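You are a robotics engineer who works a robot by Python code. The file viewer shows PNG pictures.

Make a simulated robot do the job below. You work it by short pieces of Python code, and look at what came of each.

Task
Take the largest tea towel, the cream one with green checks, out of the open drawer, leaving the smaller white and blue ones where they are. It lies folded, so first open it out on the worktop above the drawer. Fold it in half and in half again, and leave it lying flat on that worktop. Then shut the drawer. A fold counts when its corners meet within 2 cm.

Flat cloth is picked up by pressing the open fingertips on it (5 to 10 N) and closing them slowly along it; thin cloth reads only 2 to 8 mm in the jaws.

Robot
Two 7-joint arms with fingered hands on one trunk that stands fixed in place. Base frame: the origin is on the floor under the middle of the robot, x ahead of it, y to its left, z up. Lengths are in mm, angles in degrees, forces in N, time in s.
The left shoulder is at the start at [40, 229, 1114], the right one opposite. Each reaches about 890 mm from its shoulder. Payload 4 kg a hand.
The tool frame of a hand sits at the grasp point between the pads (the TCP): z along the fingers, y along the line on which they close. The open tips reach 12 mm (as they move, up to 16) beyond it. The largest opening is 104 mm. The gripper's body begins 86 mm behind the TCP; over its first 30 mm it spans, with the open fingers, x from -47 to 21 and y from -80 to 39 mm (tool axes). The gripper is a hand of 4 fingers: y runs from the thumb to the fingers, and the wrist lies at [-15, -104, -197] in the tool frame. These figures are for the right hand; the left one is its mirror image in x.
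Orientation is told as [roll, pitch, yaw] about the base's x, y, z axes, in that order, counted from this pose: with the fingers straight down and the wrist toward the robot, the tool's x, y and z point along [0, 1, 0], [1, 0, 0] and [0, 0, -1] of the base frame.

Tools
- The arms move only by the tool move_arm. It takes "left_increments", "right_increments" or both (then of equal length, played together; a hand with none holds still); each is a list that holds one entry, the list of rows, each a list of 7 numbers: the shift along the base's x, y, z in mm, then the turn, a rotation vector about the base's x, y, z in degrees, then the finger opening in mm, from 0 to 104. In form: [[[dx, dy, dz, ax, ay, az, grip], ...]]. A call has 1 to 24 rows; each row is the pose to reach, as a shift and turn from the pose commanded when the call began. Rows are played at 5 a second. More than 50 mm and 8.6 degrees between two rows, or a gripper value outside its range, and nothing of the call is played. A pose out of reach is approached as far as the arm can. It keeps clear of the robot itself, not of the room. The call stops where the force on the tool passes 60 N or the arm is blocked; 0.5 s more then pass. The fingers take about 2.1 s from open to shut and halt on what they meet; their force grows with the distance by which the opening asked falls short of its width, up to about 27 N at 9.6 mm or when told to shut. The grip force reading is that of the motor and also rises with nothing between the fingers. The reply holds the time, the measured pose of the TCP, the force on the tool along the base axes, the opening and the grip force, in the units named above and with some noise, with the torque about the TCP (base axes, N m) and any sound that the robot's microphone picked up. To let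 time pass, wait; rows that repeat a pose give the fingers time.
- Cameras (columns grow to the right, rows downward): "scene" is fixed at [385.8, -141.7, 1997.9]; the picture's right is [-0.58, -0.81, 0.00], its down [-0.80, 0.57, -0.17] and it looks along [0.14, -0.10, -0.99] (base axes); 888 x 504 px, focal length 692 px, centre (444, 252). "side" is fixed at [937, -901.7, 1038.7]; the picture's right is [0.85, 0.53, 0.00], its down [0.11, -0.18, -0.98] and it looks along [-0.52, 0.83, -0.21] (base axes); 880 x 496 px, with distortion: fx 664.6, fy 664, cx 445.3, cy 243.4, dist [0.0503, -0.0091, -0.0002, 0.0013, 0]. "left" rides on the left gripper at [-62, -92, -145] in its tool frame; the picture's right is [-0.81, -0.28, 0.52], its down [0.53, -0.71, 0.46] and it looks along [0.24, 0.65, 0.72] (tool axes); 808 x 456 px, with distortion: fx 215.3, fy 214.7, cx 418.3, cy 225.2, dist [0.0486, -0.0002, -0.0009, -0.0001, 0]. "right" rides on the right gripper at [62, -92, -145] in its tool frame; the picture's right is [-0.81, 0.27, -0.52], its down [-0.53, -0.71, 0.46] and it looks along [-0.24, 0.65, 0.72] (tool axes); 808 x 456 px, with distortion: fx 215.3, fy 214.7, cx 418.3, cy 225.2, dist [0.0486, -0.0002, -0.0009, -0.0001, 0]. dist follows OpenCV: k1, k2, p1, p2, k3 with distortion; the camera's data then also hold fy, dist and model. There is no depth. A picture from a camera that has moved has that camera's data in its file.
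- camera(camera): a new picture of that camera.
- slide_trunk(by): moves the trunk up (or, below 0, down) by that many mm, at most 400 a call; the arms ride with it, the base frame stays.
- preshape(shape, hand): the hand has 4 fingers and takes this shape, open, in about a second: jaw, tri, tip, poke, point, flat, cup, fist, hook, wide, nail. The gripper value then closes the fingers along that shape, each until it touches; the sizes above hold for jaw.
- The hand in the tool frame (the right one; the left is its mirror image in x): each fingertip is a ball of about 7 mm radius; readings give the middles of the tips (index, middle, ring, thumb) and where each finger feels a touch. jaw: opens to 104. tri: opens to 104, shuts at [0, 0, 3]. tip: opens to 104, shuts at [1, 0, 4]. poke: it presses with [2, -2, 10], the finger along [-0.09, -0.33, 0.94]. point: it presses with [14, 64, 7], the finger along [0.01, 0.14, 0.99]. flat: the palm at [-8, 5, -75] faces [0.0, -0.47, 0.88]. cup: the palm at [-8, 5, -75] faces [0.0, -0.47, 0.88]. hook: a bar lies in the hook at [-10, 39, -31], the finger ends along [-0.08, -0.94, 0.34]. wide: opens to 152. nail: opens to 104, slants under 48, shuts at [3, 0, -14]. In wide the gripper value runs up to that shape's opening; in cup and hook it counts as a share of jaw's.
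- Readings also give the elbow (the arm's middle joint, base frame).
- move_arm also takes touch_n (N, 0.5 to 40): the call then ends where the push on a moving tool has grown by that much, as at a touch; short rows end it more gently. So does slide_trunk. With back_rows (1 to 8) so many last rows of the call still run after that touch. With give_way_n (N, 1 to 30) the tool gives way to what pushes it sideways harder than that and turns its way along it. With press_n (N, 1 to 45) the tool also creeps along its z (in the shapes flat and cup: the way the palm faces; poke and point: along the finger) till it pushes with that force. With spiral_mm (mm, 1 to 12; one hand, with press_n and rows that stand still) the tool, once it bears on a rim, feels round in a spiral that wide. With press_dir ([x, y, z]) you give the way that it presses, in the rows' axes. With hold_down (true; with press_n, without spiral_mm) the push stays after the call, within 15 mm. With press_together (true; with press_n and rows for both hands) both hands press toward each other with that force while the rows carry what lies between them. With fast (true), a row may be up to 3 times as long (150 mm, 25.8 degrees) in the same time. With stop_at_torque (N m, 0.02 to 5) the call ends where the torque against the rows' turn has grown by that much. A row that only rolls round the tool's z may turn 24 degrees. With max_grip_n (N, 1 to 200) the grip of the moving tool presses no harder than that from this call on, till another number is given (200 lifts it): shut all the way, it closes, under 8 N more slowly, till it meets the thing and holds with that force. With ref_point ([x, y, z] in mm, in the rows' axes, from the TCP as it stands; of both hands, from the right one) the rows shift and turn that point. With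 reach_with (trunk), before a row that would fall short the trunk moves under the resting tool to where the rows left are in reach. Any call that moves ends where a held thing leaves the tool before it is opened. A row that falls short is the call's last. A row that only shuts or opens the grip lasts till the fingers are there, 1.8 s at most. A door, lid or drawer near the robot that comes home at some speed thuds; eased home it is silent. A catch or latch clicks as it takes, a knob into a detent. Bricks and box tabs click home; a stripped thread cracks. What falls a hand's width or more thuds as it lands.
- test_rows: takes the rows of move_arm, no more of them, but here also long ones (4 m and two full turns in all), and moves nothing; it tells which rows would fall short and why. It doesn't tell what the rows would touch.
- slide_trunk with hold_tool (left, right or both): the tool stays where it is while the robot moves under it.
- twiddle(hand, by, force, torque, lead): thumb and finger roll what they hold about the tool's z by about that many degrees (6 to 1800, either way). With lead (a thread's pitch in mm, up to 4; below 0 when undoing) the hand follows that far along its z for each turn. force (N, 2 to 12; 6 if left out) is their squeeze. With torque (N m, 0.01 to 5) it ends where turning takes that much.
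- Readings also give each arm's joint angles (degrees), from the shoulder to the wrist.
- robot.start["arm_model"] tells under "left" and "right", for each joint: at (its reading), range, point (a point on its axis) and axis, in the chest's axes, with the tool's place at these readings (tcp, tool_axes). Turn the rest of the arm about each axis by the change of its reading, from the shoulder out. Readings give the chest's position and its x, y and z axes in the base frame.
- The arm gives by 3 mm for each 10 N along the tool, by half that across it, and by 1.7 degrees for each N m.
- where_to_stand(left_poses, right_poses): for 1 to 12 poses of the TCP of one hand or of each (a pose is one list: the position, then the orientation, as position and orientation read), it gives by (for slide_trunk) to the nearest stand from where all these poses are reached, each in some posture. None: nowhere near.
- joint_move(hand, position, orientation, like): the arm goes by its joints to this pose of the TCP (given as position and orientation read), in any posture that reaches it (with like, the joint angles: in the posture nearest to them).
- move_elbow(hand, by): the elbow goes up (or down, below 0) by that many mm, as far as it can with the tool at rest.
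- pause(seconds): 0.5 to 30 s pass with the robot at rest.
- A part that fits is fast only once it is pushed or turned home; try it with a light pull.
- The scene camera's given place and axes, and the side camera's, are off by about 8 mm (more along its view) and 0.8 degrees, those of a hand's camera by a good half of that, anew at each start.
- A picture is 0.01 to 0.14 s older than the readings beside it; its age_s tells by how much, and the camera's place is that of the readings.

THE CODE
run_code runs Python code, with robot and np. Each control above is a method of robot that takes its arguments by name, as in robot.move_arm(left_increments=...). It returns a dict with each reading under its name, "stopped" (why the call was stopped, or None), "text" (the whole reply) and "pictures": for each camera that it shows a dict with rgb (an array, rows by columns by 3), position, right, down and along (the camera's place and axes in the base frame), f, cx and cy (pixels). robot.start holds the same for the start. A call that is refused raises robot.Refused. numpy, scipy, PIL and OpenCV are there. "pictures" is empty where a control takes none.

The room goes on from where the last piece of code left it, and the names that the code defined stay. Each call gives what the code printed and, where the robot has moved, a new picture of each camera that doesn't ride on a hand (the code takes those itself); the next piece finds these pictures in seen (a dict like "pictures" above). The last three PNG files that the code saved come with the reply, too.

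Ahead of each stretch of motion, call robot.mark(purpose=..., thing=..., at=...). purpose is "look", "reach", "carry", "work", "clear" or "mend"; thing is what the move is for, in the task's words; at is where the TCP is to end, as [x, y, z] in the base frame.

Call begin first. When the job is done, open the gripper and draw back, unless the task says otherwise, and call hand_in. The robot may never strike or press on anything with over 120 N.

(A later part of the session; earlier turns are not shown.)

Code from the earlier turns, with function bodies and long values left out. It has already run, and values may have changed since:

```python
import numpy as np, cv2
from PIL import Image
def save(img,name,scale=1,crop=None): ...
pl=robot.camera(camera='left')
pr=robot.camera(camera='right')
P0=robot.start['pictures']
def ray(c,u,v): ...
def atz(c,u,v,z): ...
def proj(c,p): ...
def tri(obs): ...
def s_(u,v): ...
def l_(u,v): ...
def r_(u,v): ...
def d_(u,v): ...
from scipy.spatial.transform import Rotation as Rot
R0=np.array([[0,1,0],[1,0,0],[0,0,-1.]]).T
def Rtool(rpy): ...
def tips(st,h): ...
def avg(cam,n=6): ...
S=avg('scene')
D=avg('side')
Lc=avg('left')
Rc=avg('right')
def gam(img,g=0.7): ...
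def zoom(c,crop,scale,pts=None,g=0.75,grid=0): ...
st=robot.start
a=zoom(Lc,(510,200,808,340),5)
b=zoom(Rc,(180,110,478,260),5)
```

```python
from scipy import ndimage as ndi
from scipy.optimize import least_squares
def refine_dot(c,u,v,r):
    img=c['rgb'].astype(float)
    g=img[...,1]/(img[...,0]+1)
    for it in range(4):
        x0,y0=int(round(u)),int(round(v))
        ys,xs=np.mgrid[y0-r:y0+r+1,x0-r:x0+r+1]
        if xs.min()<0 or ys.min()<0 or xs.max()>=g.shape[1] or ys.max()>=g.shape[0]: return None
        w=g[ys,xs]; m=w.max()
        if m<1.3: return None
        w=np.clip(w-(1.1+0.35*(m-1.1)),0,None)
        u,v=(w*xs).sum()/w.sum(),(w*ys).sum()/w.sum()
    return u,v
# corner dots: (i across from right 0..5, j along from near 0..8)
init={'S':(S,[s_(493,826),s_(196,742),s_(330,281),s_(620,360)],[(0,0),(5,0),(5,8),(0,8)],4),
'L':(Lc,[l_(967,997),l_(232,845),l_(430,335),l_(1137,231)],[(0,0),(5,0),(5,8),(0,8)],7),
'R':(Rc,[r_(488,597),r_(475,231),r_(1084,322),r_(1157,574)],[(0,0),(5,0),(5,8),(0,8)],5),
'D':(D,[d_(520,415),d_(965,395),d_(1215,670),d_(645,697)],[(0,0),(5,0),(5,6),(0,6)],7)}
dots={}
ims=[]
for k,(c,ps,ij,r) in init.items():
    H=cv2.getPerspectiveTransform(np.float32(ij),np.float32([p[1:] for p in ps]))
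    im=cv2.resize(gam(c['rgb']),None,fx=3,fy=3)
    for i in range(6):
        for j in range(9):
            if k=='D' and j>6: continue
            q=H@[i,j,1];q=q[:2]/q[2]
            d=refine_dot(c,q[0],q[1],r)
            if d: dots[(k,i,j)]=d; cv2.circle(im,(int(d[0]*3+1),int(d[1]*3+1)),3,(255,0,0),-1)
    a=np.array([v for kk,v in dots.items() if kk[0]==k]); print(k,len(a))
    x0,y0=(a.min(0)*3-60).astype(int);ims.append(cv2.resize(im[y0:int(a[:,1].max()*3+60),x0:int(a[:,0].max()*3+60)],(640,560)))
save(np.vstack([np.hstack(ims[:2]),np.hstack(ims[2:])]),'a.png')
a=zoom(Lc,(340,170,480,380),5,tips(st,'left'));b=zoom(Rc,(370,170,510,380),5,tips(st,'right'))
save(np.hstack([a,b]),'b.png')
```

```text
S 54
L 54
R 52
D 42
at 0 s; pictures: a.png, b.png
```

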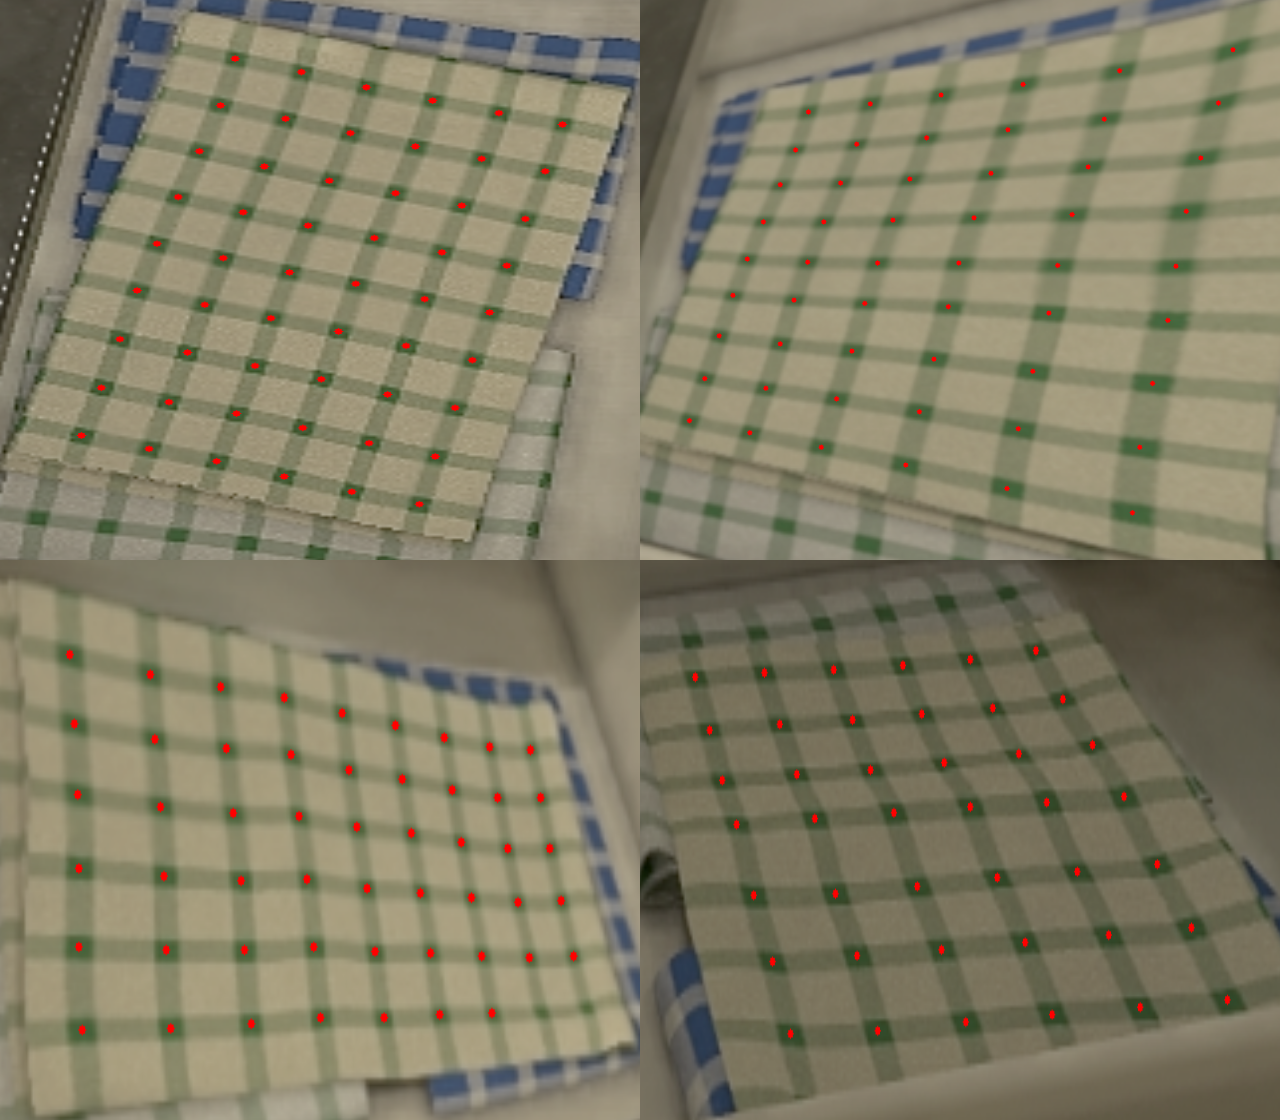

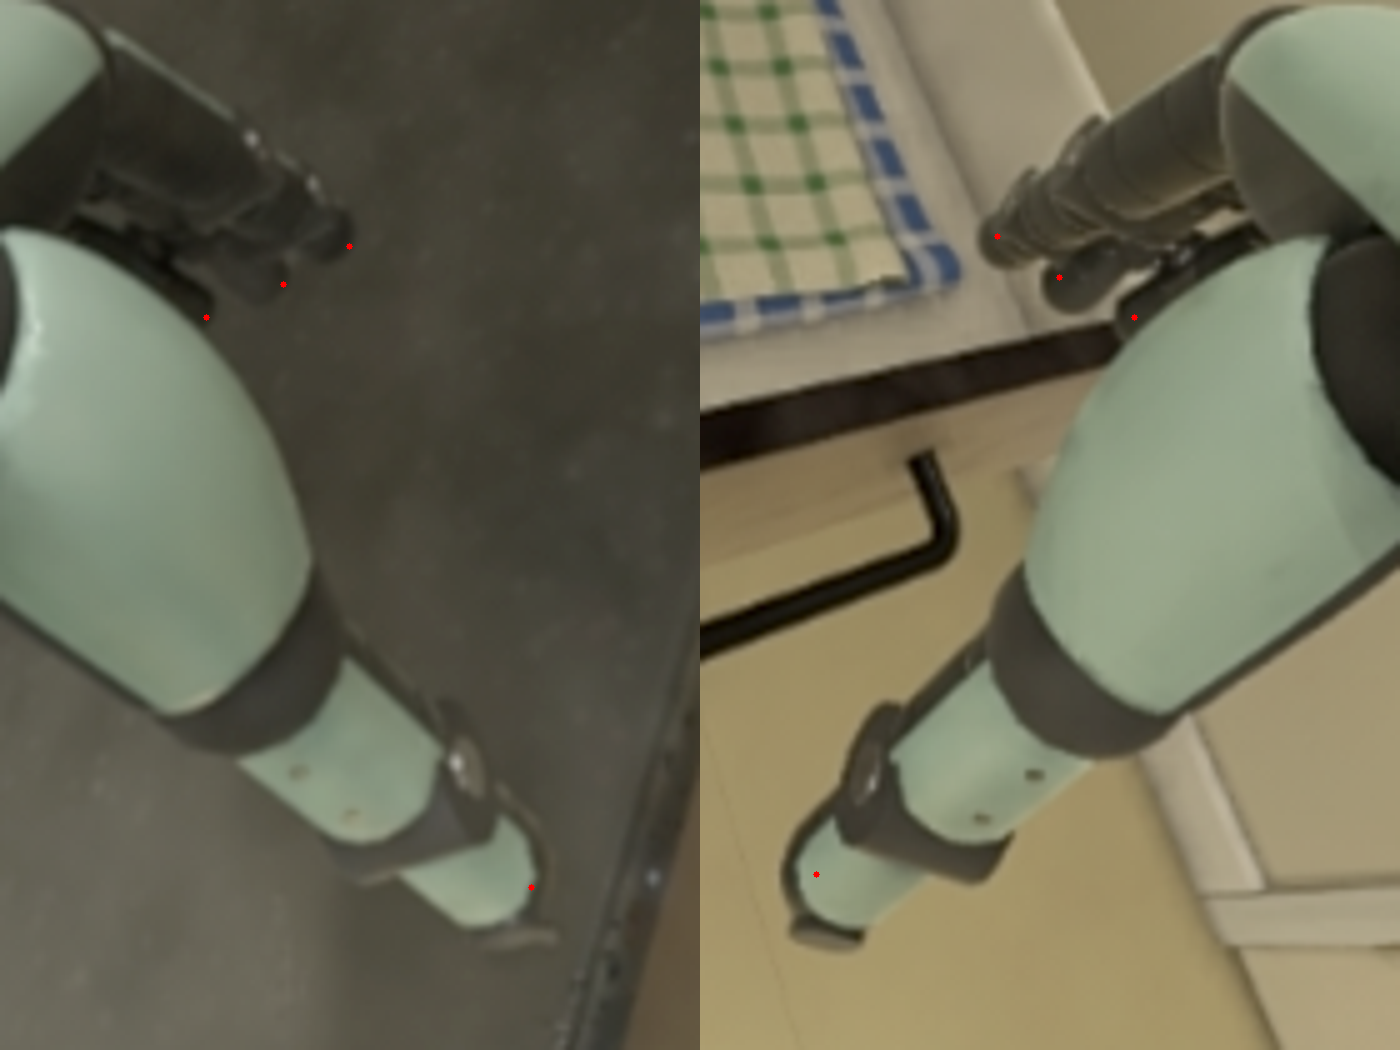

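```python
def corr(c,x):
    c=dict(c);Rm=np.stack([c['right'],c['down'],c['along']],1)
    U,_,Vt=np.linalg.svd(Rm);Rm=U@Vt
    R2=Rm@Rot.from_rotvec(x[3:6],degrees=True).as_matrix()
    c['position']=np.array(c['position'])+Rm@x[:3];c['right'],c['down'],c['along']=R2.T
    return c
def zp(u,v,crop,s): return (crop[0]+u/s-.5,crop[1]+v/s-.5)
tl,tr=tips(st,'left'),tips(st,'right')
anch=[('D',D,tl[3],zp(78,553,(540,80),6),1),('D',D,tl[0],zp(528,588,(540,80),6),1),
('D',D,tr[3],zp(108,538,(260,105),6),1),('D',D,tr[0],zp(518,610,(260,105),6),1),('D',D,tr[1],zp(598,625,(260,105),6),1),('D',D,tr[2],zp(665,595,(260,105),6),1),
('S',S,tr[3],zp(518,640,(505,155),7),1.5),('S',S,tr[0],zp(175,235,(505,155),7),1.5),
('L',Lc,tl[0],zp(325,232,(340,170),5),1.5),('L',Lc,tl[1],zp(258,275,(340,170),5),1.5),('L',Lc,tl[3],zp(495,880,(340,170),5),2),
('R',Rc,tr[0],zp(308,238,(370,170),5),1.5),('R',Rc,tr[1],zp(372,282,(370,170),5),1.5),('R',Rc,tr[3],zp(132,880,(370,170),5),2)]
cams0={'S':S,'D':D,'L':Lc,'R':Rc}
obs=[(k,cams0[k],(i,j),uv,0.4) for (k,i,j),uv in dots.items()]
for nm,ol in {'hf':[('S',s_(845,447)),('R',r_(1235,770)),('D',d_(200,553))],'hn':[('S',s_(797,745)),('R',r_(820,893)),('D',d_(138,335))],'wc':[('S',(S,368,2)),('R',r_(1398,88))]}.items():
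    for k,o in ol: obs.append((k,cams0[k],nm,o[1:],1.5))
def BA(obs,anch):
    names=list(dict.fromkeys(o[2] for o in obs)); ck=['S','D','L','R']
    X0=np.array([tri([(o[1],*o[3]) for o in obs if o[2]==n])[0] for n in names])
    groups={}
    for o in obs: groups.setdefault((o[0],id(o[1])),[]).append(o)
    G=[(g[0][0],g[0][1],np.array([names.index(o[2]) for o in g]),np.array([o[3] for o in g]),np.array([o[4] for o in g])) for g in groups.values()]
    sg={'S':[5,5,8,.5,.5,.5],'D':[5,5,8,.5,.5,.5],'L':[3,3,4,.3,.3,.3],'R':[3,3,4,.3,.3,.3]}
    def f(x):
        cx={k:x[6*i:6*i+6] for i,k in enumerate(ck)};X=x[24:].reshape(-1,3);r=[]
        for k,c,idx,uv,s in G: r.append(((np.atleast_2d(proj(corr(c,cx[k]),X[idx]))-uv)/s[:,None]).ravel())
        for k,c,p,uv,s in anch: r.append((proj(corr(c,cx[k]),p)-uv)/s)
        for k in ck: r.append(cx[k]/sg[k])
        return np.concatenate(r)
    s=least_squares(f,np.r_[np.zeros(24),X0.ravel()],loss='soft_l1')
    print('rms',np.sqrt(np.mean(s.fun**2)), s.fun[-24-2*len(anch):-24].round(1))
    return {k:s.x[6*i:6*i+6] for i,k in enumerate(ck)},dict(zip(names,s.x[24:].reshape(-1,3)))
CX,X=BA(obs,anch)
for k in CX: print(k,CX[k].round(2))
G=np.array([[X[(i,j)] for j in range(9)] for i in range(6)])
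print(G[...,2].round(1))
print(np.linalg.norm(np.diff(G,axis=0),axis=2).mean(),np.linalg.norm(np.diff(G,axis=1),axis=2).mean())
print(G[0,0],G[5,0],G[5,8],G[0,8],X['hf'],X['hn'],X['wc'])
```

```text
rms 1.5573641641859775 [ -0.    0.2  -0.8   0.7  -0.7   0.2  22.2  -2.8  -0.6  -1.6 -24.5   2.1
  -0.6  -0.5   0.1  -0.4  -0.3   1.   -0.2   0.3  -0.3  -0.6  -0.1   0.3
  -0.5  -0.2   0.2  -1.2]
S [-2.59 -0.12 -4.81 -0.9  -0.36 -0.35]
D [-0.67 -2.27 -4.73 -0.53 -0.12 -0.21]
L [ 3.88  0.65 -0.69 -0.2   0.41 -0.05]
R [-2.15 -0.17 -2.68  0.11  0.02 -0.05]
[[696.8 695.1 695.6 698.8 696.  696.1 696.6 698.1 700.9]
 [696.5 695.2 695.6 699.  695.1 696.1 695.6 695.7 698.2]
 [696.3 695.2 695.8 699.  695.2 695.8 695.6 695.8 699.2]
 [696.4 695.5 696.2 698.8 695.5 695.7 695.7 695.9 699.8]
 [696.4 695.4 696.7 698.5 695.6 695.8 695.8 696.  700.2]
 [697.5 696.7 697.9 698.6 696.2 696.5 696.5 696.2 700.4]]
33.73203484902266 33.75721121969929
[ 537.10867305 -205.0360114   696.78132958] [668.31521711 -98.99373152 697.51499884] [ 841.56984823 -307.08808337  700.40929539] [ 710.36619205 -411.80942745  700.88817837] [ 590.2301995  -465.98465784  765.07612396] [ 476.57145733 -352.59906899  763.94876599] [ 983.14926159 -385.23731947  858.75868262]
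at 0 s; pictures: none, as the robot has not moved
```

```python
anch[3]=('D',D,tr[2],zp(518,610,(260,105),6),1);anch[5]=('D',D,tr[0],zp(665,595,(260,105),6),1)
CX,X=BA(obs,anch)
for k in CX: print(k,CX[k].round(2))
G=np.array([[X[(i,j)] for j in range(9)] for i in range(6)])
print(G[...,2].round(1))
KEY={'scene':'S','side':'D','left':'L','right':'R'}
def cam(name,n=3): return corr(avg(name,n),CX[KEY[name]])
S0,D0,L0,R0c=[corr(cams0[k],CX[k]) for k in 'SDLR']
print(X['hf'],X['hn'],X['wc'])
# worktop edge from the scene picture
for z in (850,860):
    a=atz(S0,368,2,z);b=atz(S0,300,345,z);print(a,b,np.degrees(np.arctan2(*(a-b)[[1,0]])))
print(np.degrees(np.arctan2(*(X['hf']-X['hn'])[[1,0]])))
save(zoom(D0,(400,100,880,420),3),'a.png')
save(zoom(S0,(0,0,444,504),2.5,g=0.6),'b.png')
```

```text
rms 0.2950342508098511 [ 0.1  0.2 -0.6  0.7 -0.6  0.4  0.3 -0.1 -0.3 -1.3 -2.  -0.1 -0.7 -0.5
  0.1 -0.4 -0.3  1.  -0.2  0.3 -0.3 -0.6 -0.1  0.3 -0.5 -0.2  0.2 -1.4]
S [-2.75 -0.3  -4.68 -0.91 -0.35 -0.33]
D [-1.37 -3.09 -4.26 -0.58 -0.09 -0.22]
L [ 3.78  0.71 -0.74 -0.18  0.45 -0.05]
R [-2.18 -0.13 -2.88  0.11  0.04 -0.05]
[[697.  695.3 695.8 699.1 696.3 696.4 697.  698.5 701.3]
 [696.7 695.4 695.8 699.3 695.4 696.4 696.  696.1 698.6]
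 [696.5 695.4 696.  699.3 695.5 696.2 696.  696.2 699.5]
 [696.6 695.7 696.4 699.1 695.8 696.1 696.  696.3 700.2]
 [696.6 695.7 697.  698.8 695.9 696.1 696.2 696.3 700.6]
 [697.7 696.9 698.1 698.8 696.5 696.9 696.8 696.6 700.8]]
[ 589.92376918 -465.99490847  765.44372188] [ 476.3953475  -352.63412705  764.18905323] [ 982.72142573 -385.33686671  859.07591536]
[ 987.51771327 -388.31444433  850.        ] [548.87686824  44.88821432 850.        ] -44.64261810185189
[ 982.30729116 -386.15280805  860.        ] [547.47223077  43.29124937 860.        ] -44.64261810185188
-44.95766621994256
at 0 s; pictures: a.png, b.png
```

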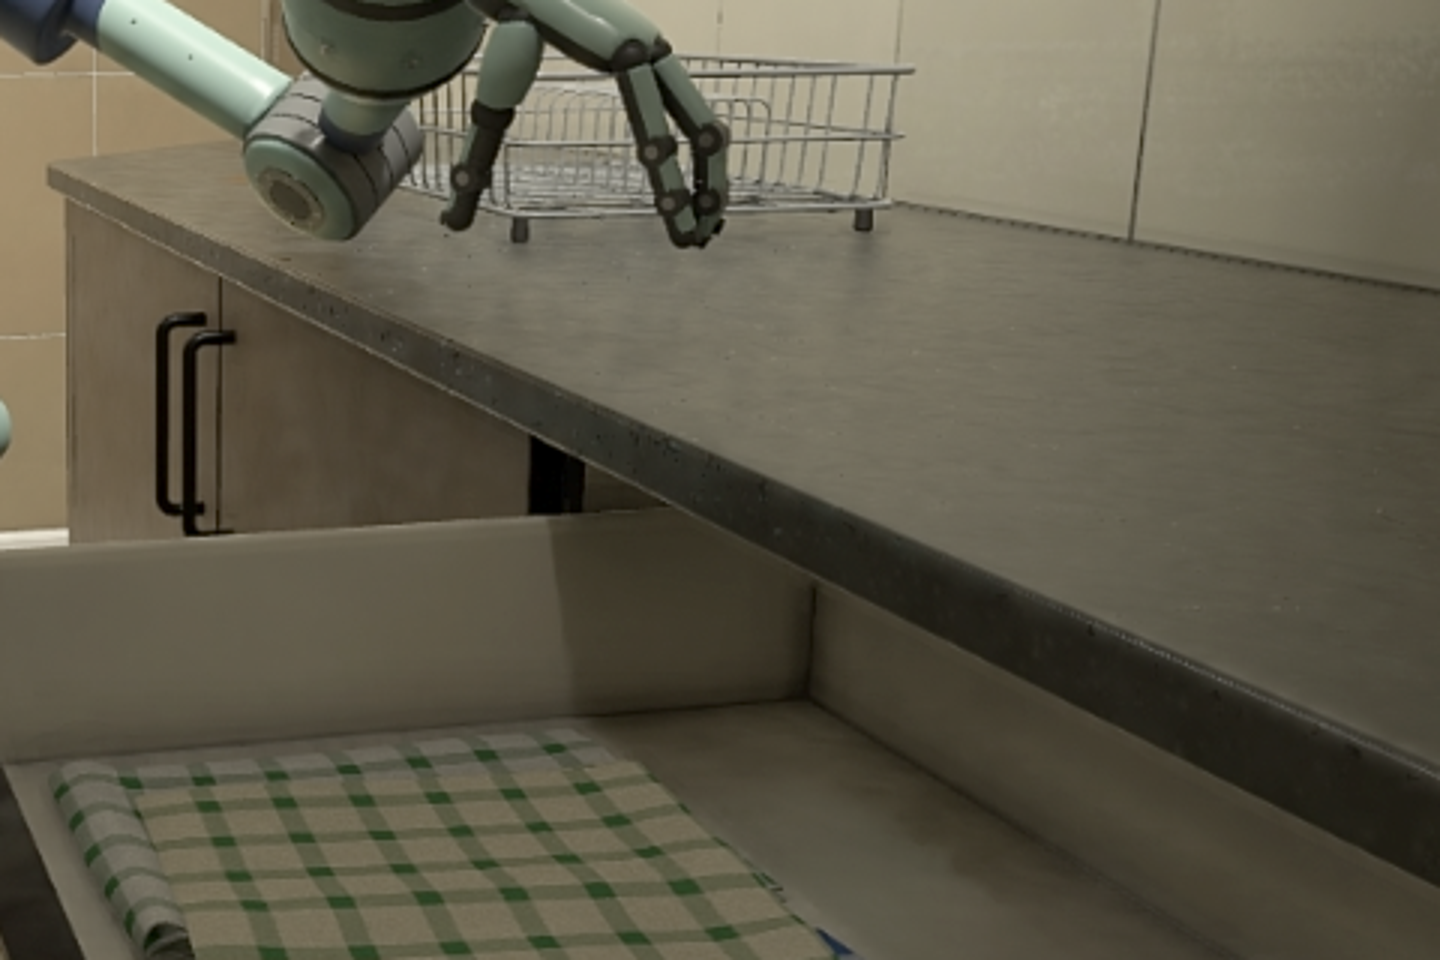

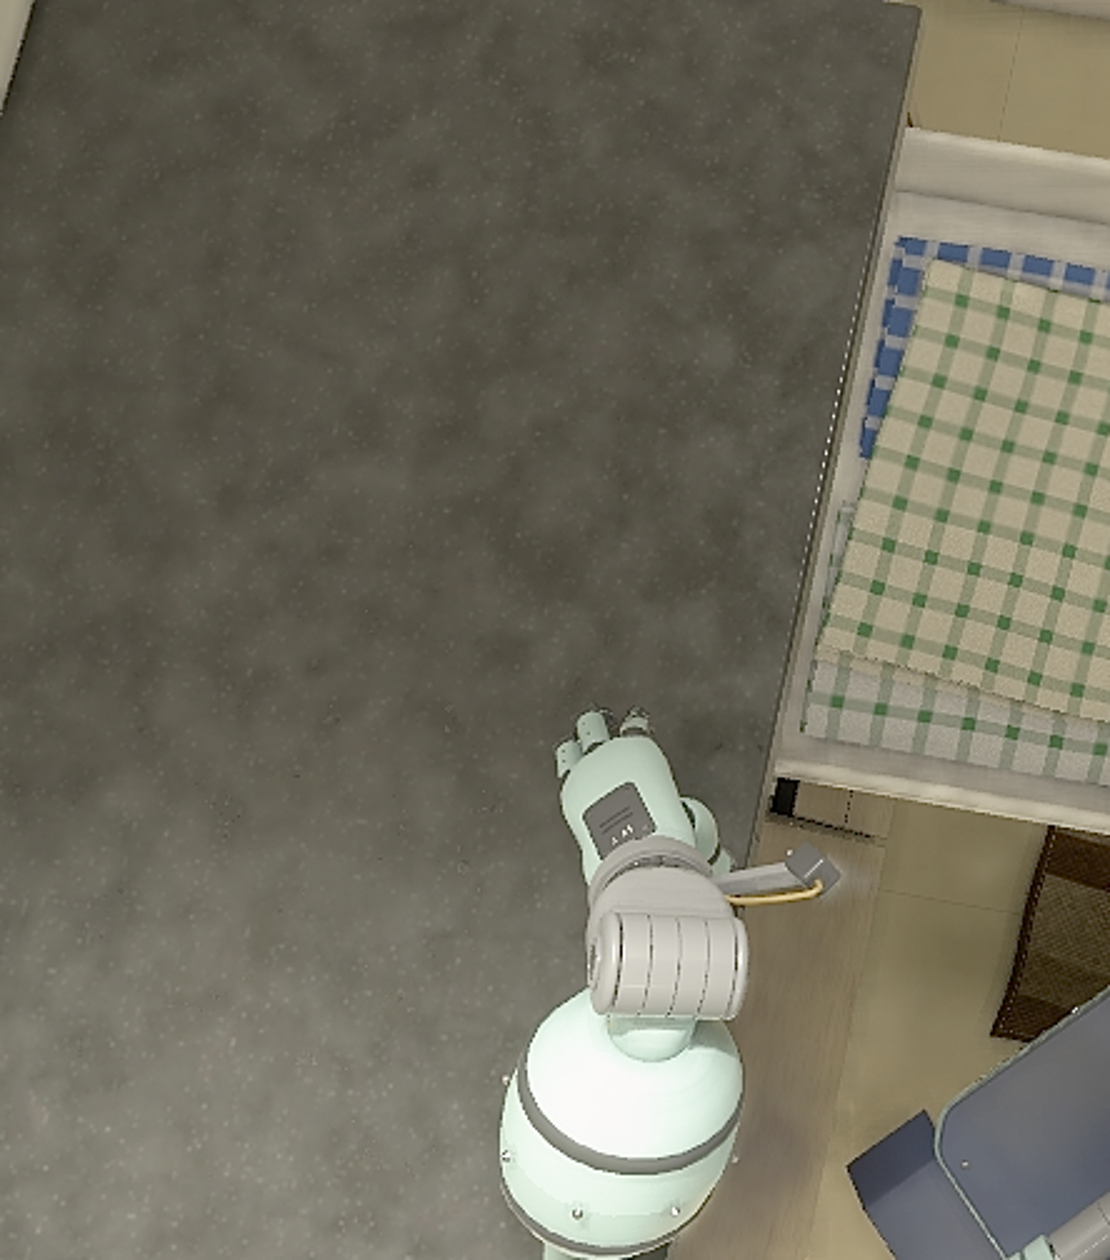

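```python
TH=np.radians(-44.8)
U=np.array([np.cos(TH),np.sin(TH),0]);V=np.array([-np.sin(TH),np.cos(TH),0]);Z=np.array([0,0,1.])
M=np.stack([U,V,Z],1)
def W(u,v,z): return M@np.array([u,v,z],float)
def uvz(p): return (np.array(p)@M).round(1)
def ortho(c,z,ur,vr,s=2,g=0.7,step=50,pts=None):
    # picture: u to the right, v up
    us=np.arange(ur[0],ur[1],1/s);vs=np.arange(vr[1],vr[0],-1/s)
    uu,vv=np.meshgrid(us,vs);P=uu.ravel()[:,None]*U+vv.ravel()[:,None]*V+z*Z
    q=proj(c,P).astype(np.float32); q[((P-c['position'])@c['along'])<1]=-10
    im=cv2.remap(gam(c['rgb'],g),q[:,0].reshape(uu.shape),q[:,1].reshape(uu.shape),cv2.INTER_CUBIC)
    if step:
      for u in range(int(np.ceil(ur[0]/step)*step),int(ur[1]),step):
        x=int((u-ur[0])*s);cv2.putText(im,str(u),(x-12,12),0,.42,(255,255,0),1)
        for v in range(int(np.ceil(vr[0]/step)*step),int(vr[1]),step):
            y=int((vr[1]-v)*s);cv2.drawMarker(im,(x,y),(255,0,0),0,7,1);cv2.putText(im,str(v),(0,y+4),0,.42,(255,255,0),1)
    if pts is not None:
        for p in pts: cv2.circle(im,(int((p[0]-ur[0])*s),int((vr[1]-p[1])*s)),4,(0,255,255),-1)
    return im
save(np.vstack([np.hstack([ortho(c,696,(420,940),(130,490),1.7) for c in (S0,L0)]),np.hstack([ortho(c,696,(420,940),(130,490),1.7) for c in (R0c,D0)])]),'a.png')
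save(ortho(S0,860,(-50,1050),(0,1150),1.0,step=100),'b.png')
for n,(u,v) in {'rack foot1':(520,240),'rack foot2':(864,229),'wall':(1130,240),'wall2':(1430,292),'edge':(50,166),'edge2':(700,452),'edge3':(1430,772)}.items():
    print(n,uvz(atz(D0,400+u/3,100+v/3,860)))
print(uvz(X['hf']),uvz(X['hn']),uvz(X['wc']))
print('shoulders',uvz([40,229,1114]),uvz([40,-229,1114]))
print(uvz(st['left_position']),uvz(st['right_position']))
def T(*a): 
    p,e=tri([(corr(o[0],CX[[k for k in cams0 if cams0[k]['f']==o[0]['f'] and np.allclose(cams0[k]['position'],o[0]['position'],atol=3)][0]]),o[1],o[2]) for o in a]);return uvz(p),e
print('front far top outer',T(s_(903,62),d_(333,715)),'inner',T(s_(870,58),d_(425,708)))
print('floor back near',T(d_(1222,290),(Rc,222/1.5,163/1.5)))
print('near-right corner',T(s_(540,869),l_(1185,1108),r_(425,680),d_(440,402)))
print('near-left corner top',T(s_(132,765),l_(140,870),r_(402,158),d_(1025,365)))
print('far-left',T(s_(288,224),l_(358,297),r_(1110,277)))
print('far-right',T(s_(677,316),r_(1222,607)))
print('white dot',T(s_(463,899),l_(897,1138),r_(320,594),d_(517,386)))
print('white dot',T(s_(157,842),l_(170,970),r_(262,193),d_(927,349)))
print('side wall near top',T(s_(690,1035),(Rc,152/1.5,468/1.5)))
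```

```text
rack foot1 [-56.7 626.5 860. ]
rack foot2 [-61.  908.8 860. ]
wall [  43.7 1054.7  860. ]
wall2 [ 302.5 1049.6  860. ]
edge [-728.6  403.2  860. ]
edge2 [594.6 416.6 860. ]
edge3 [933.3 418.9 860. ]
[746.9  85.  765.4] [586.5  85.5 764.2] [968.8 419.  859.1]
shoulders [-133.   190.7 1114. ] [ 189.7 -134.3 1114. ]
[388.7 452.8 930.1] [624.5  46.3 941.4]
front far top outer (array([935.2,  86.3, 825.8]), [0.5, 0.5]) inner (array([935. , 103.1, 824.9]), [0.7, 0.7])
floor back near (array([432.7, 543.6, 659. ]), [41.1, 41.1])
near-right corner (array([506.2, 204.9, 696.2]), [1.3, 0.6, 0.5, 1.2])
near-left corner top (array([526.3, 432.3, 699.5]), [1.1, 1.5, 0.8, 1.5])
far-left (array([839.1, 404.2, 708.9]), [0.8, 0.7, 0.1])
far-right (array([822.5, 180.9, 706.9]), [1.0, 1.0])
white dot (array([484.4, 242.1, 691. ]), [0.2, 0.1, 0.4, 0.4])
white dot (array([486.7, 412. , 692.8]), [0.3, 0.5, 0.5, 0.3])
side wall near top (array([427.7, 114. , 792.9]), [0.3, 0.3])
at 0 s; pictures: a.png, b.png
```

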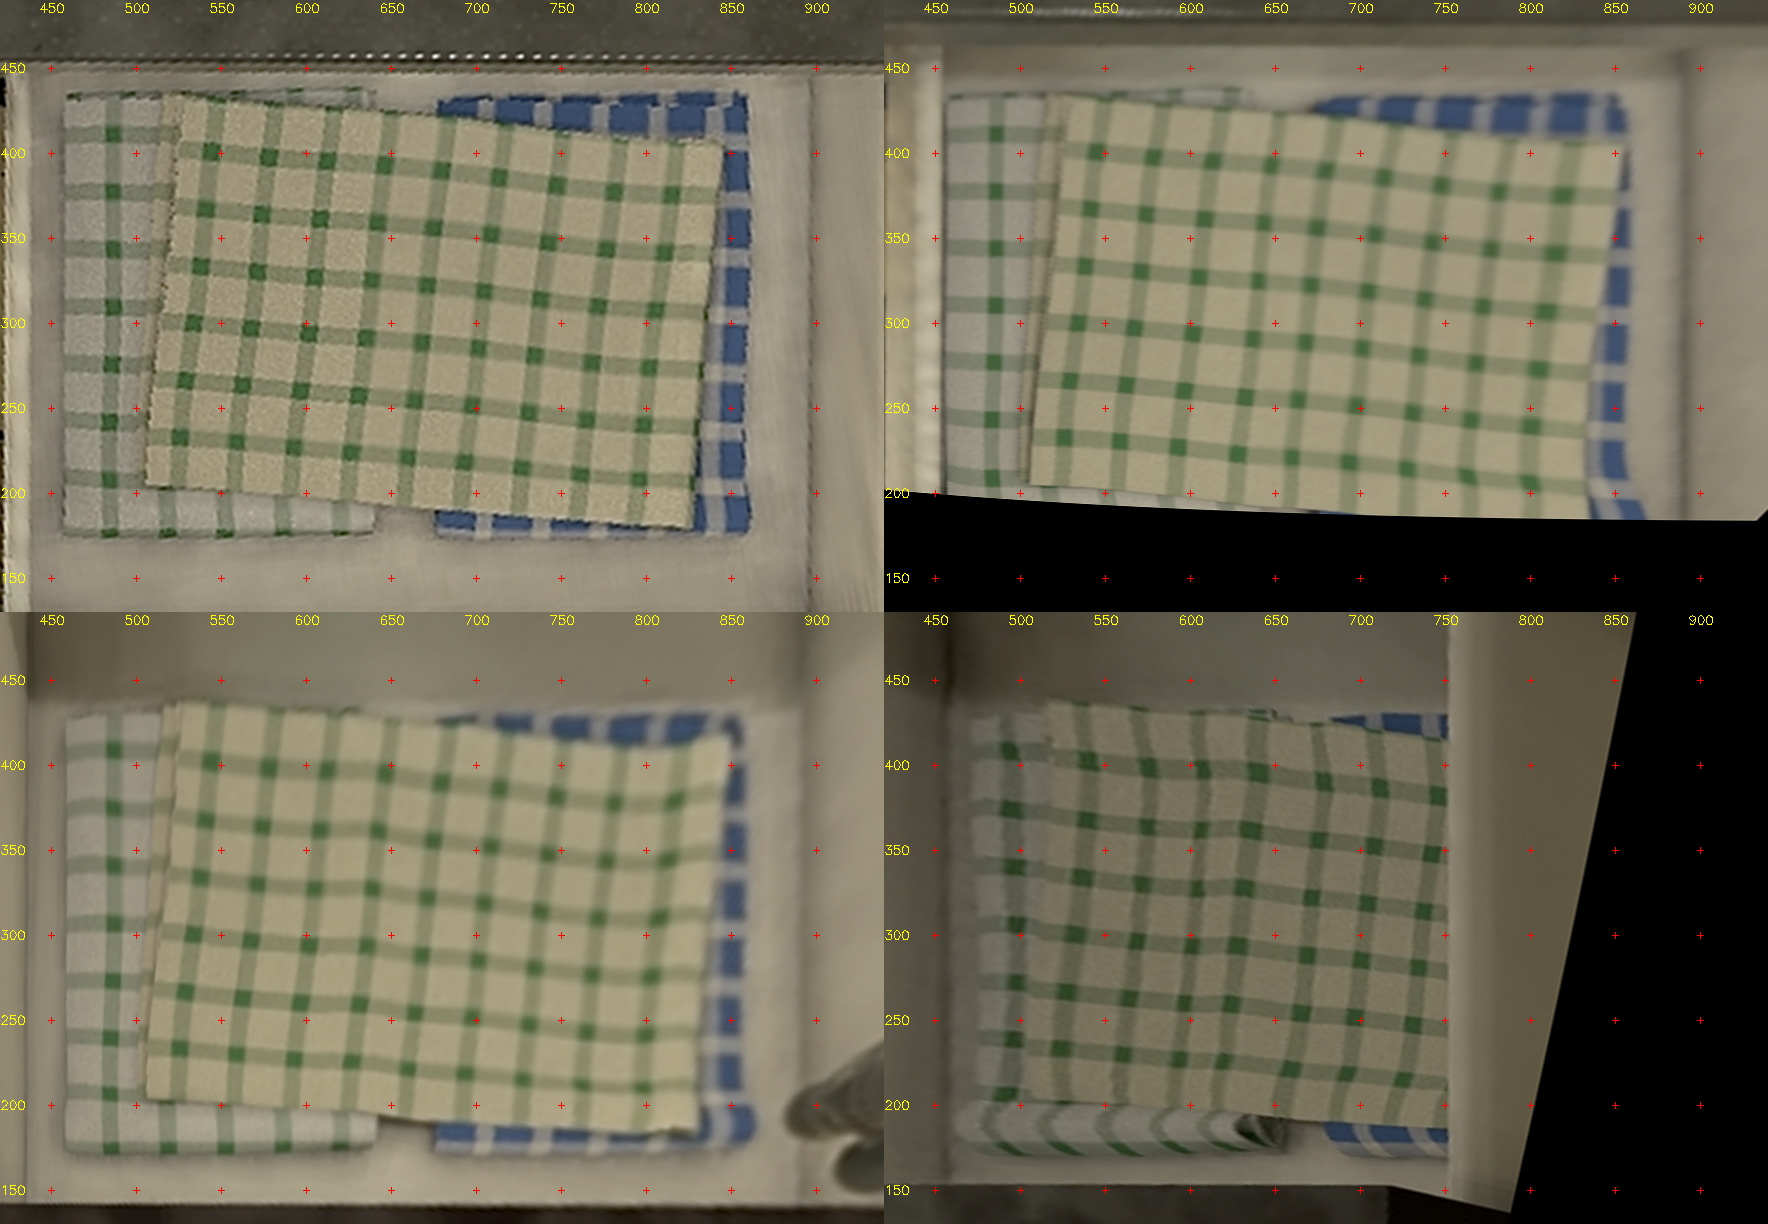

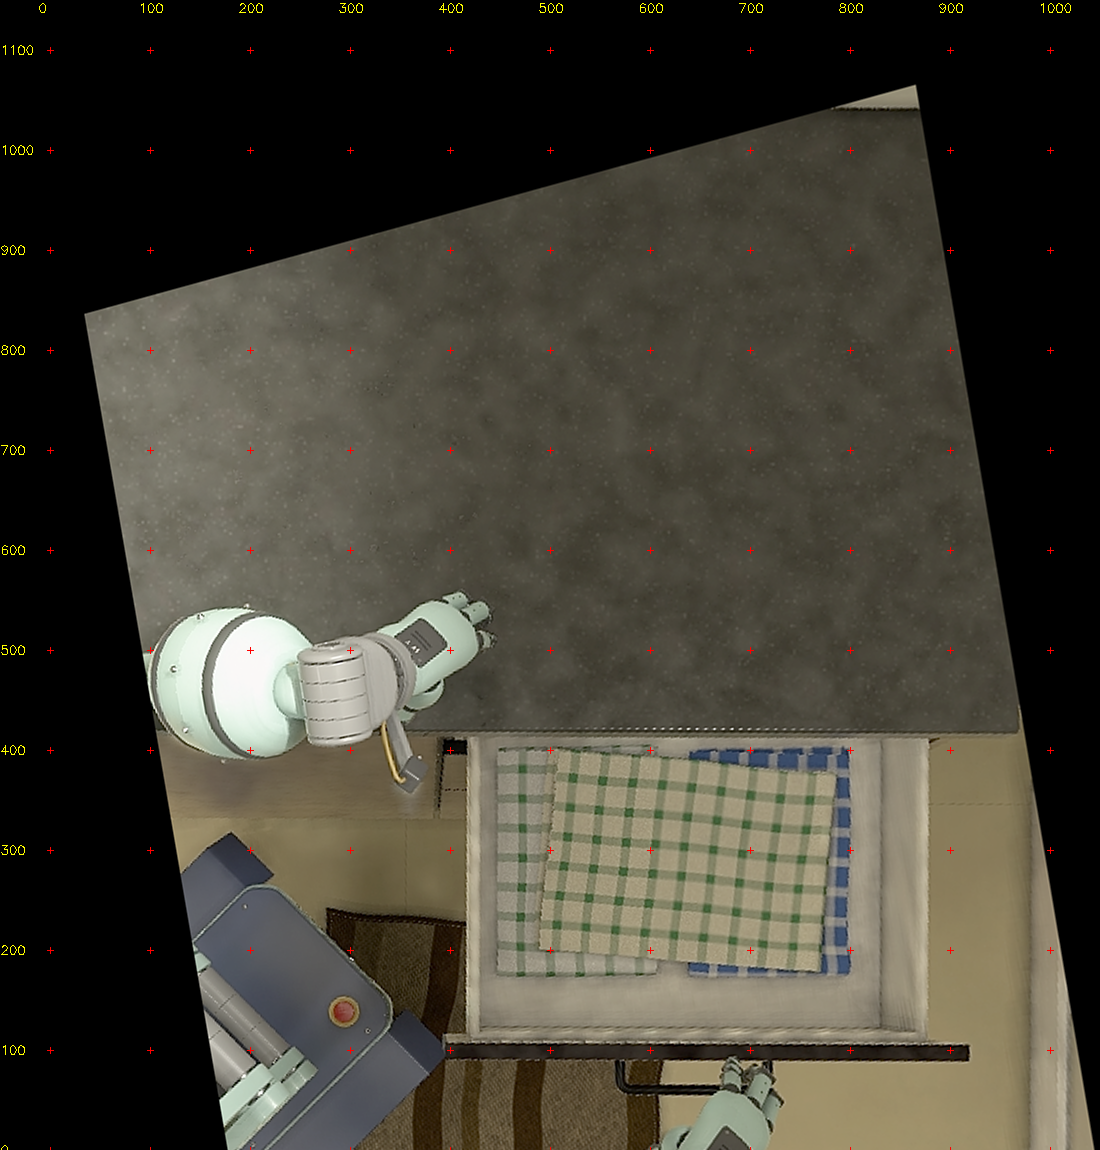

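```python
Dh=cam('side',16);Rh=cam('right',16);Lh=cam('left',16);Sh=cam('scene',16)
save(np.hstack([zoom(Dh,(425,375,495,475),10,g=0.5),zoom(Dh,(620,360,720,460),10,g=0.5)]),'a.png')
save(np.hstack([zoom(Rh,(370,190,430,250),12,g=0.7),zoom(Rh,(200,110,260,170),12,g=0.7)]),'b.png')
save(np.hstack([zoom(Lh,(510,170,590,270),9,g=0.7),zoom(Lh,(728,240,808,340),9,g=0.7)]),'c.png')
```

```text
at 0 s; pictures: a.png, b.png, c.png
```

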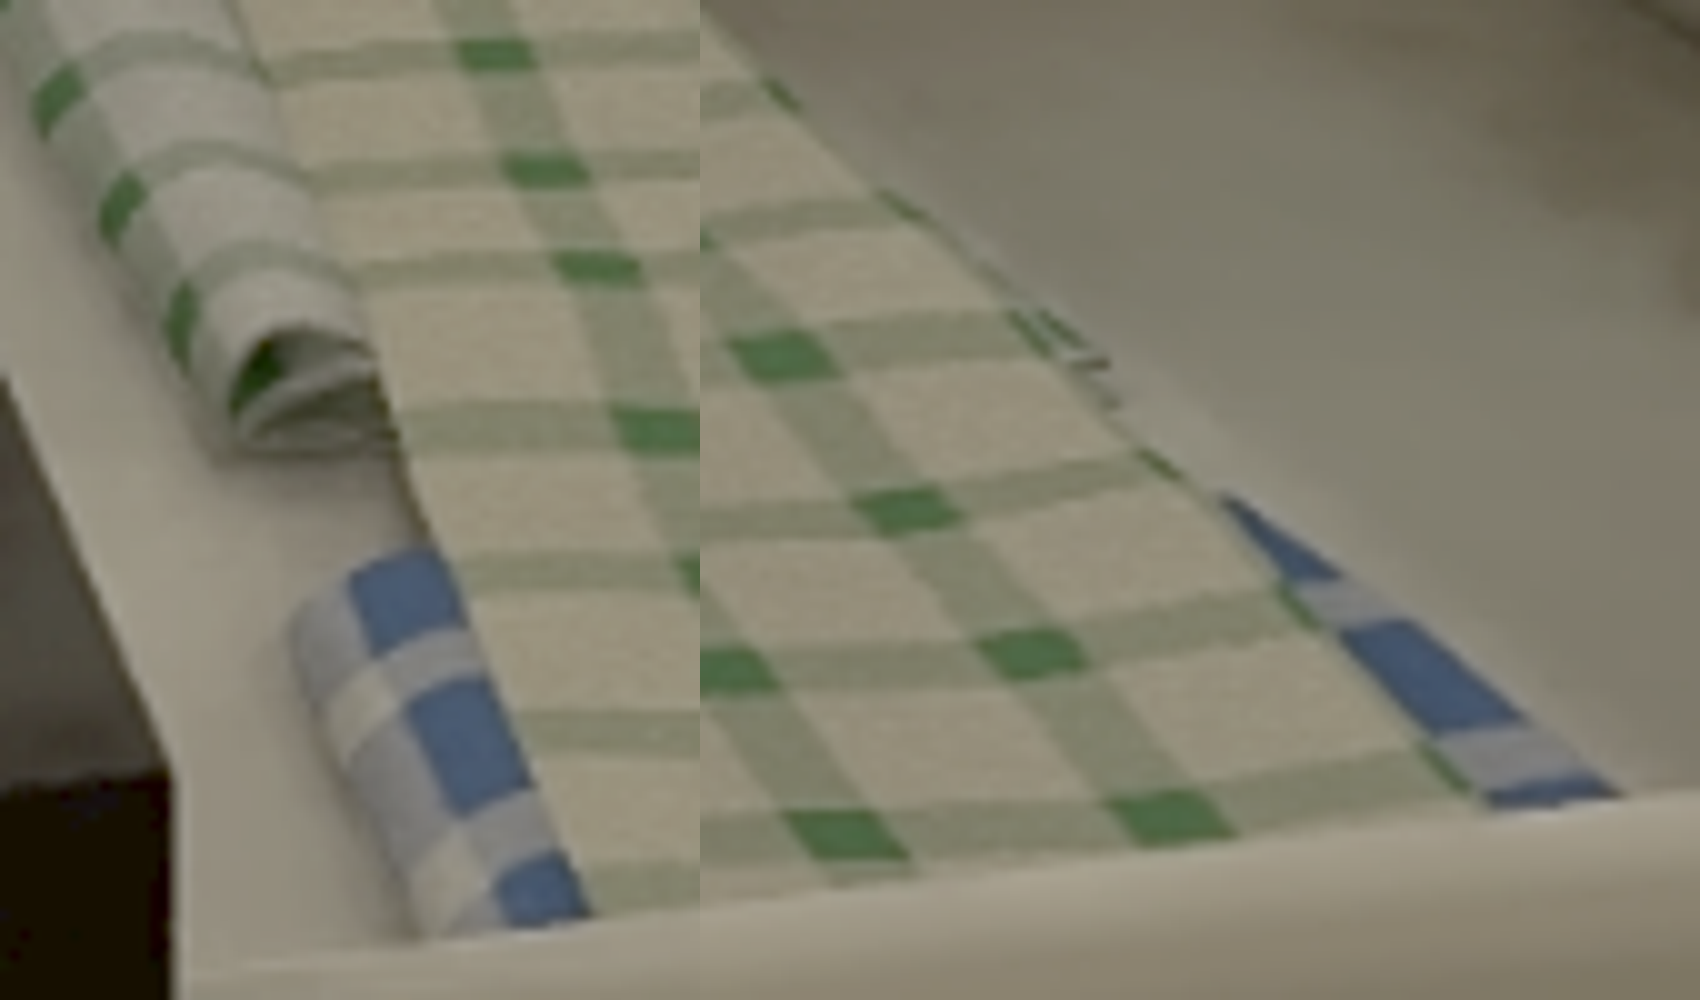

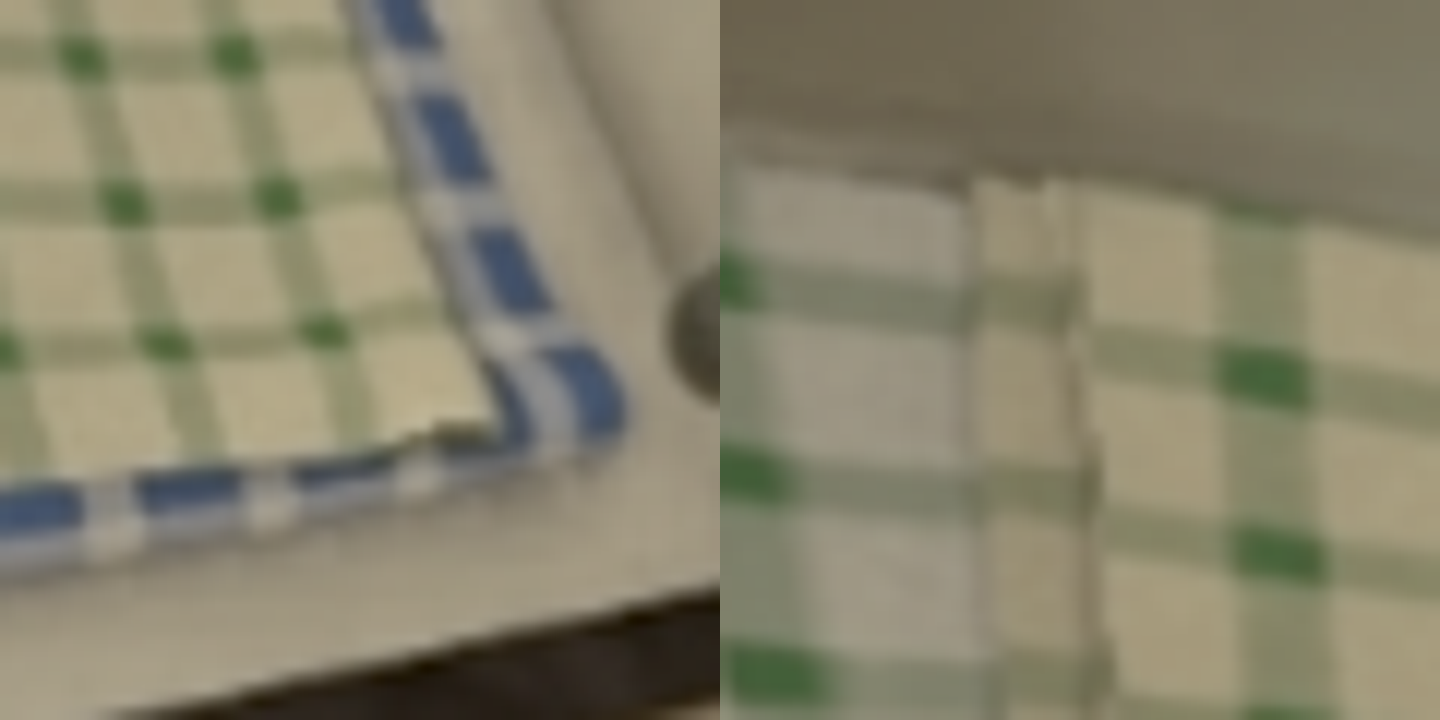

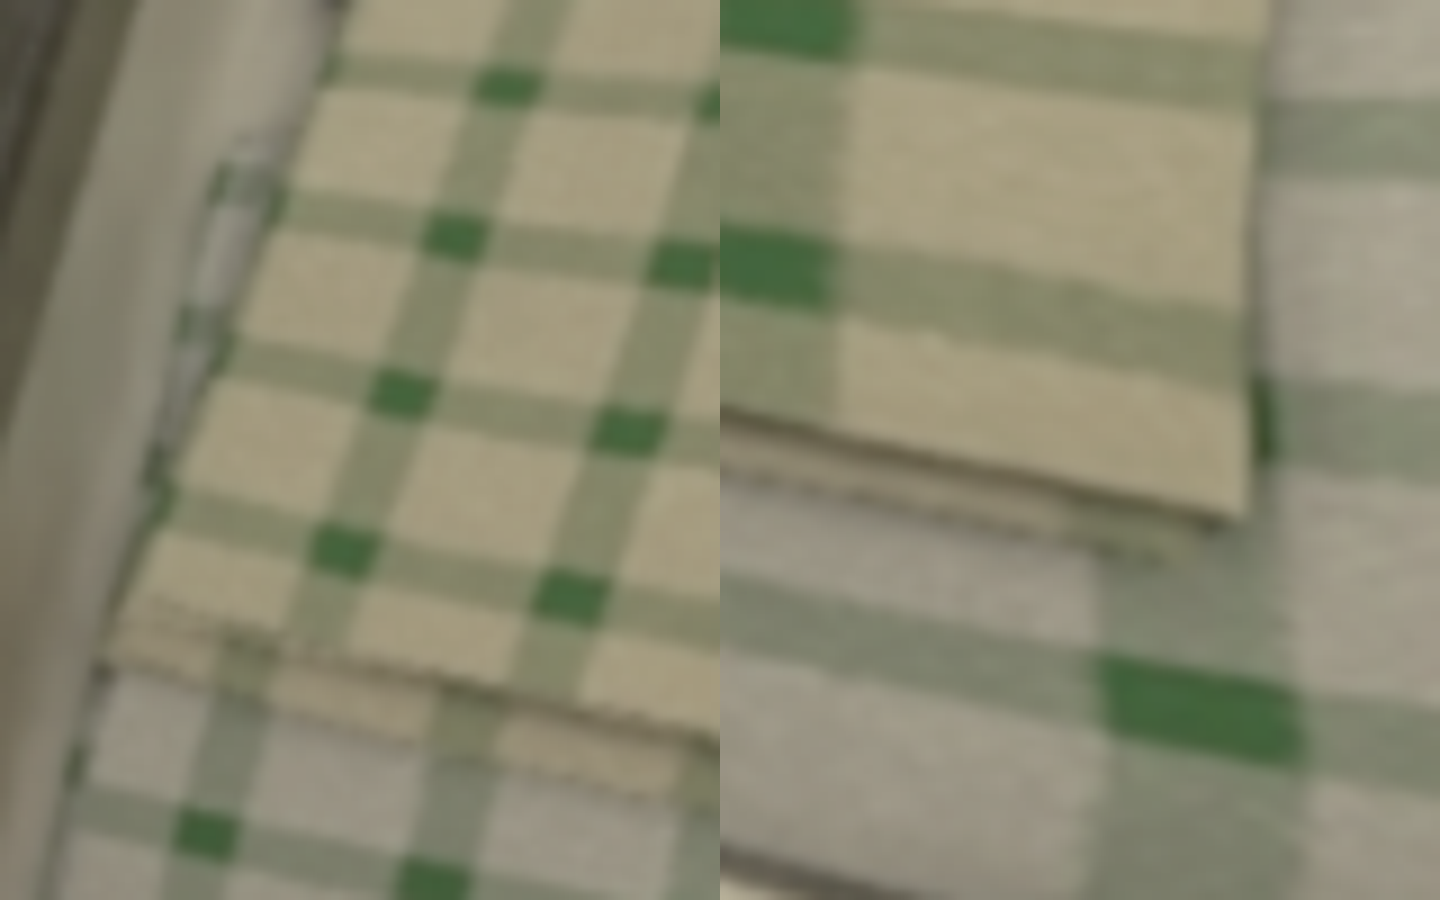

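```python
from scipy.interpolate import PchipInterpolator, CubicSpline
from scipy.spatial.transform import Slerp
last=dict(robot.start); CMD={}
def meas(h,s=None):
    s=s or last
    return np.array(s[h+'_position'],float),Rtool(s[h+'_orientation'])
def sync(h,g=None):
    p,R=meas(h); CMD[h]=[p,R,CMD[h][2] if g is None else g]
for h in ('left','right'): sync(h,104)
def ori(az,pitch=0,roll=0):
    # az: heading of thumb->fingers in worktop axes; pitch>0: fingers lean forward; roll>0: fingers lean to the left of the heading
    return (Rot.from_euler('z',az+np.degrees(TH),degrees=True)*Rot.from_euler('x',roll,degrees=True)*Rot.from_euler('y',-pitch,degrees=True)).as_matrix()@R0
def rpy(R): return Rot.from_matrix(R@R0.T).as_euler('xyz',degrees=True)
def path(h,wps,ts=None):
    # wps: list of (uvz or None, R or None, grip or None); gives a function of s in 0..1
    P=[CMD[h][0]];Rs=[CMD[h][1]];Gs=[CMD[h][2]]
    for p,R,g in wps:
        P.append(P[-1] if p is None else W(*p));Rs.append(Rs[-1] if R is None else R);Gs.append(Gs[-1] if g is None else g)
    P=np.array(P);rr=Rot.from_matrix(np.array(Rs))
    if ts is None:
        d=np.maximum(np.maximum(np.linalg.norm(np.diff(P,axis=0),axis=1)/50,np.degrees((rr[1:]*rr[:-1].inv()).magnitude())/8.6),1e-3)
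        ts=np.cumsum(d)/d.sum()
    t=np.r_[0,ts];t[-1]=1
    fp=PchipInterpolator(t,P@M);fr=Slerp(t,rr)
    return lambda s:(M@fp(s),fr(s).as_matrix(),float(np.interp(s,t,Gs)))
def ease(n,a=0.2):
    x=np.linspace(0,1,401);v=np.clip(np.minimum(x,1-x)/a,0,1)*.75+.25 if a else np.ones_like(x)
    s=np.r_[0,np.cumsum((v[1:]+v[:-1])/2)];s/=s[-1]
    return np.clip(np.interp(np.arange(1,n+1)/n,x,s),0,1)
def torows(h,poses):
    p0,R_,_=CMD[h]
    return [[*(p-p0).round(2).tolist(),*Rot.from_matrix(R@R_.T).as_rotvec(degrees=True).round(2).tolist(),round(g,1)] for p,R,g in poses]
def maxstep(h,poses):
    q=[CMD[h]]+list(poses)
    return max(np.linalg.norm(a[0]-b[0]) for a,b in zip(q,q[1:])),max(np.degrees(Rot.from_matrix(a[1]@b[1].T).magnitude()) for a,b in zip(q,q[1:]))
def plan(left=None,right=None,n=None,ts=None,step=45,a=0.2,hold=0):
    fs={h:path(h,w,ts) for h,w in (('left',left),('right',right)) if w}
    for k in ([n] if n else range(1,100)):
        ps={h:[f(s) for s in ease(k,a)] for h,f in fs.items()}
        ms=[maxstep(h,p) for h,p in ps.items()]
        if all(m[0]<=step and m[1]<=8.2 for m in ms): break
    return {h:p+[p[-1]]*hold for h,p in ps.items()}
def status(r=None):
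    r=r or last
    if r.get('stopped'): print('STOPPED',r['stopped'])
    print('t',r['time_s'],'chest z',r['chest position'][2])
    for h in ('left','right'):
        print(h,'uvz',uvz(r[h+'_position']),'rpy',r[h+'_orientation'],'F',uvz(r[h+'_wrist_force']),'w',r[h+'_gripper_width'],'gf',r[h+'_grasp_force'],'elbow',uvz(r[h+'_elbow']),'q',r[h+'_joint angles'])
def test(ps):
    n=len(next(iter(ps.values())));idx=np.unique(np.linspace(0,n-1,min(n,24)).round().astype(int))
    r=robot.test_rows(**{h+'_increments':[torows(h,[p[i] for i in idx])] for h,p in ps.items()});print(n,'rows:',r['text'])
def run(ps,show=True,**kw):
    global last
    n=len(next(iter(ps.values())));k=int(np.ceil(n/24));b=np.linspace(0,n,k+1).round().astype(int)
    for i0,i1 in zip(b,b[1:]):
        r=robot.move_arm(**{h+'_increments':[torows(h,p[i0:i1])] for h,p in ps.items()},**kw);last=r
        bad=False
        for h,p in ps.items():
            CMD[h]=list(p[i1-1])
            e=np.linalg.norm(meas(h)[0]-CMD[h][0])
            if r['stopped'] or e>8 or 'press_n' in kw or 'give_way_n' in kw:
                sync(h); bad|=bool(r['stopped']) or e>8
        if bad: print(r['text'].split('time_s')[0]);break
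    if show: status()
    return r
ps=plan(right=[((545,215,915),ori(75),70),((527,247,745),ori(85),56)])
test(ps)
for p in ps['right']: print(uvz(p[0]))
```

```text
12 rows: right hand would fall short: row 12 (row 12: joint 1, 2 at its end (1 is at the shoulder); short by 19.0 mm and 1.0 degrees; another posture of the arm reaches the last pose; with reach_with the robot looks for a place from which the rows are in reach)
right fingertips at the last pose, as now bent (base frame): [[586.0, -154.0, 743.0], [598.0, -166.0, 742.0], [609.0, -179.0, 746.0], [501.0, -234.0, 744.0]]
[616.1  64.3 941.2]
[601.8  95.2 940. ]
[583.9 133.7 936.7]
[568.  167.8 931.5]
[555.2 194.6 924.8]
[546.3 212.6 916.8]
[540.5 223.3 903.4]
[535.3 232.5 877.3]
[531.1 239.9 841. ]
[528.2 244.8 798.8]
[527.2 246.7 764.8]
[527. 247. 745.]
at 0 s; pictures: scene, side
```

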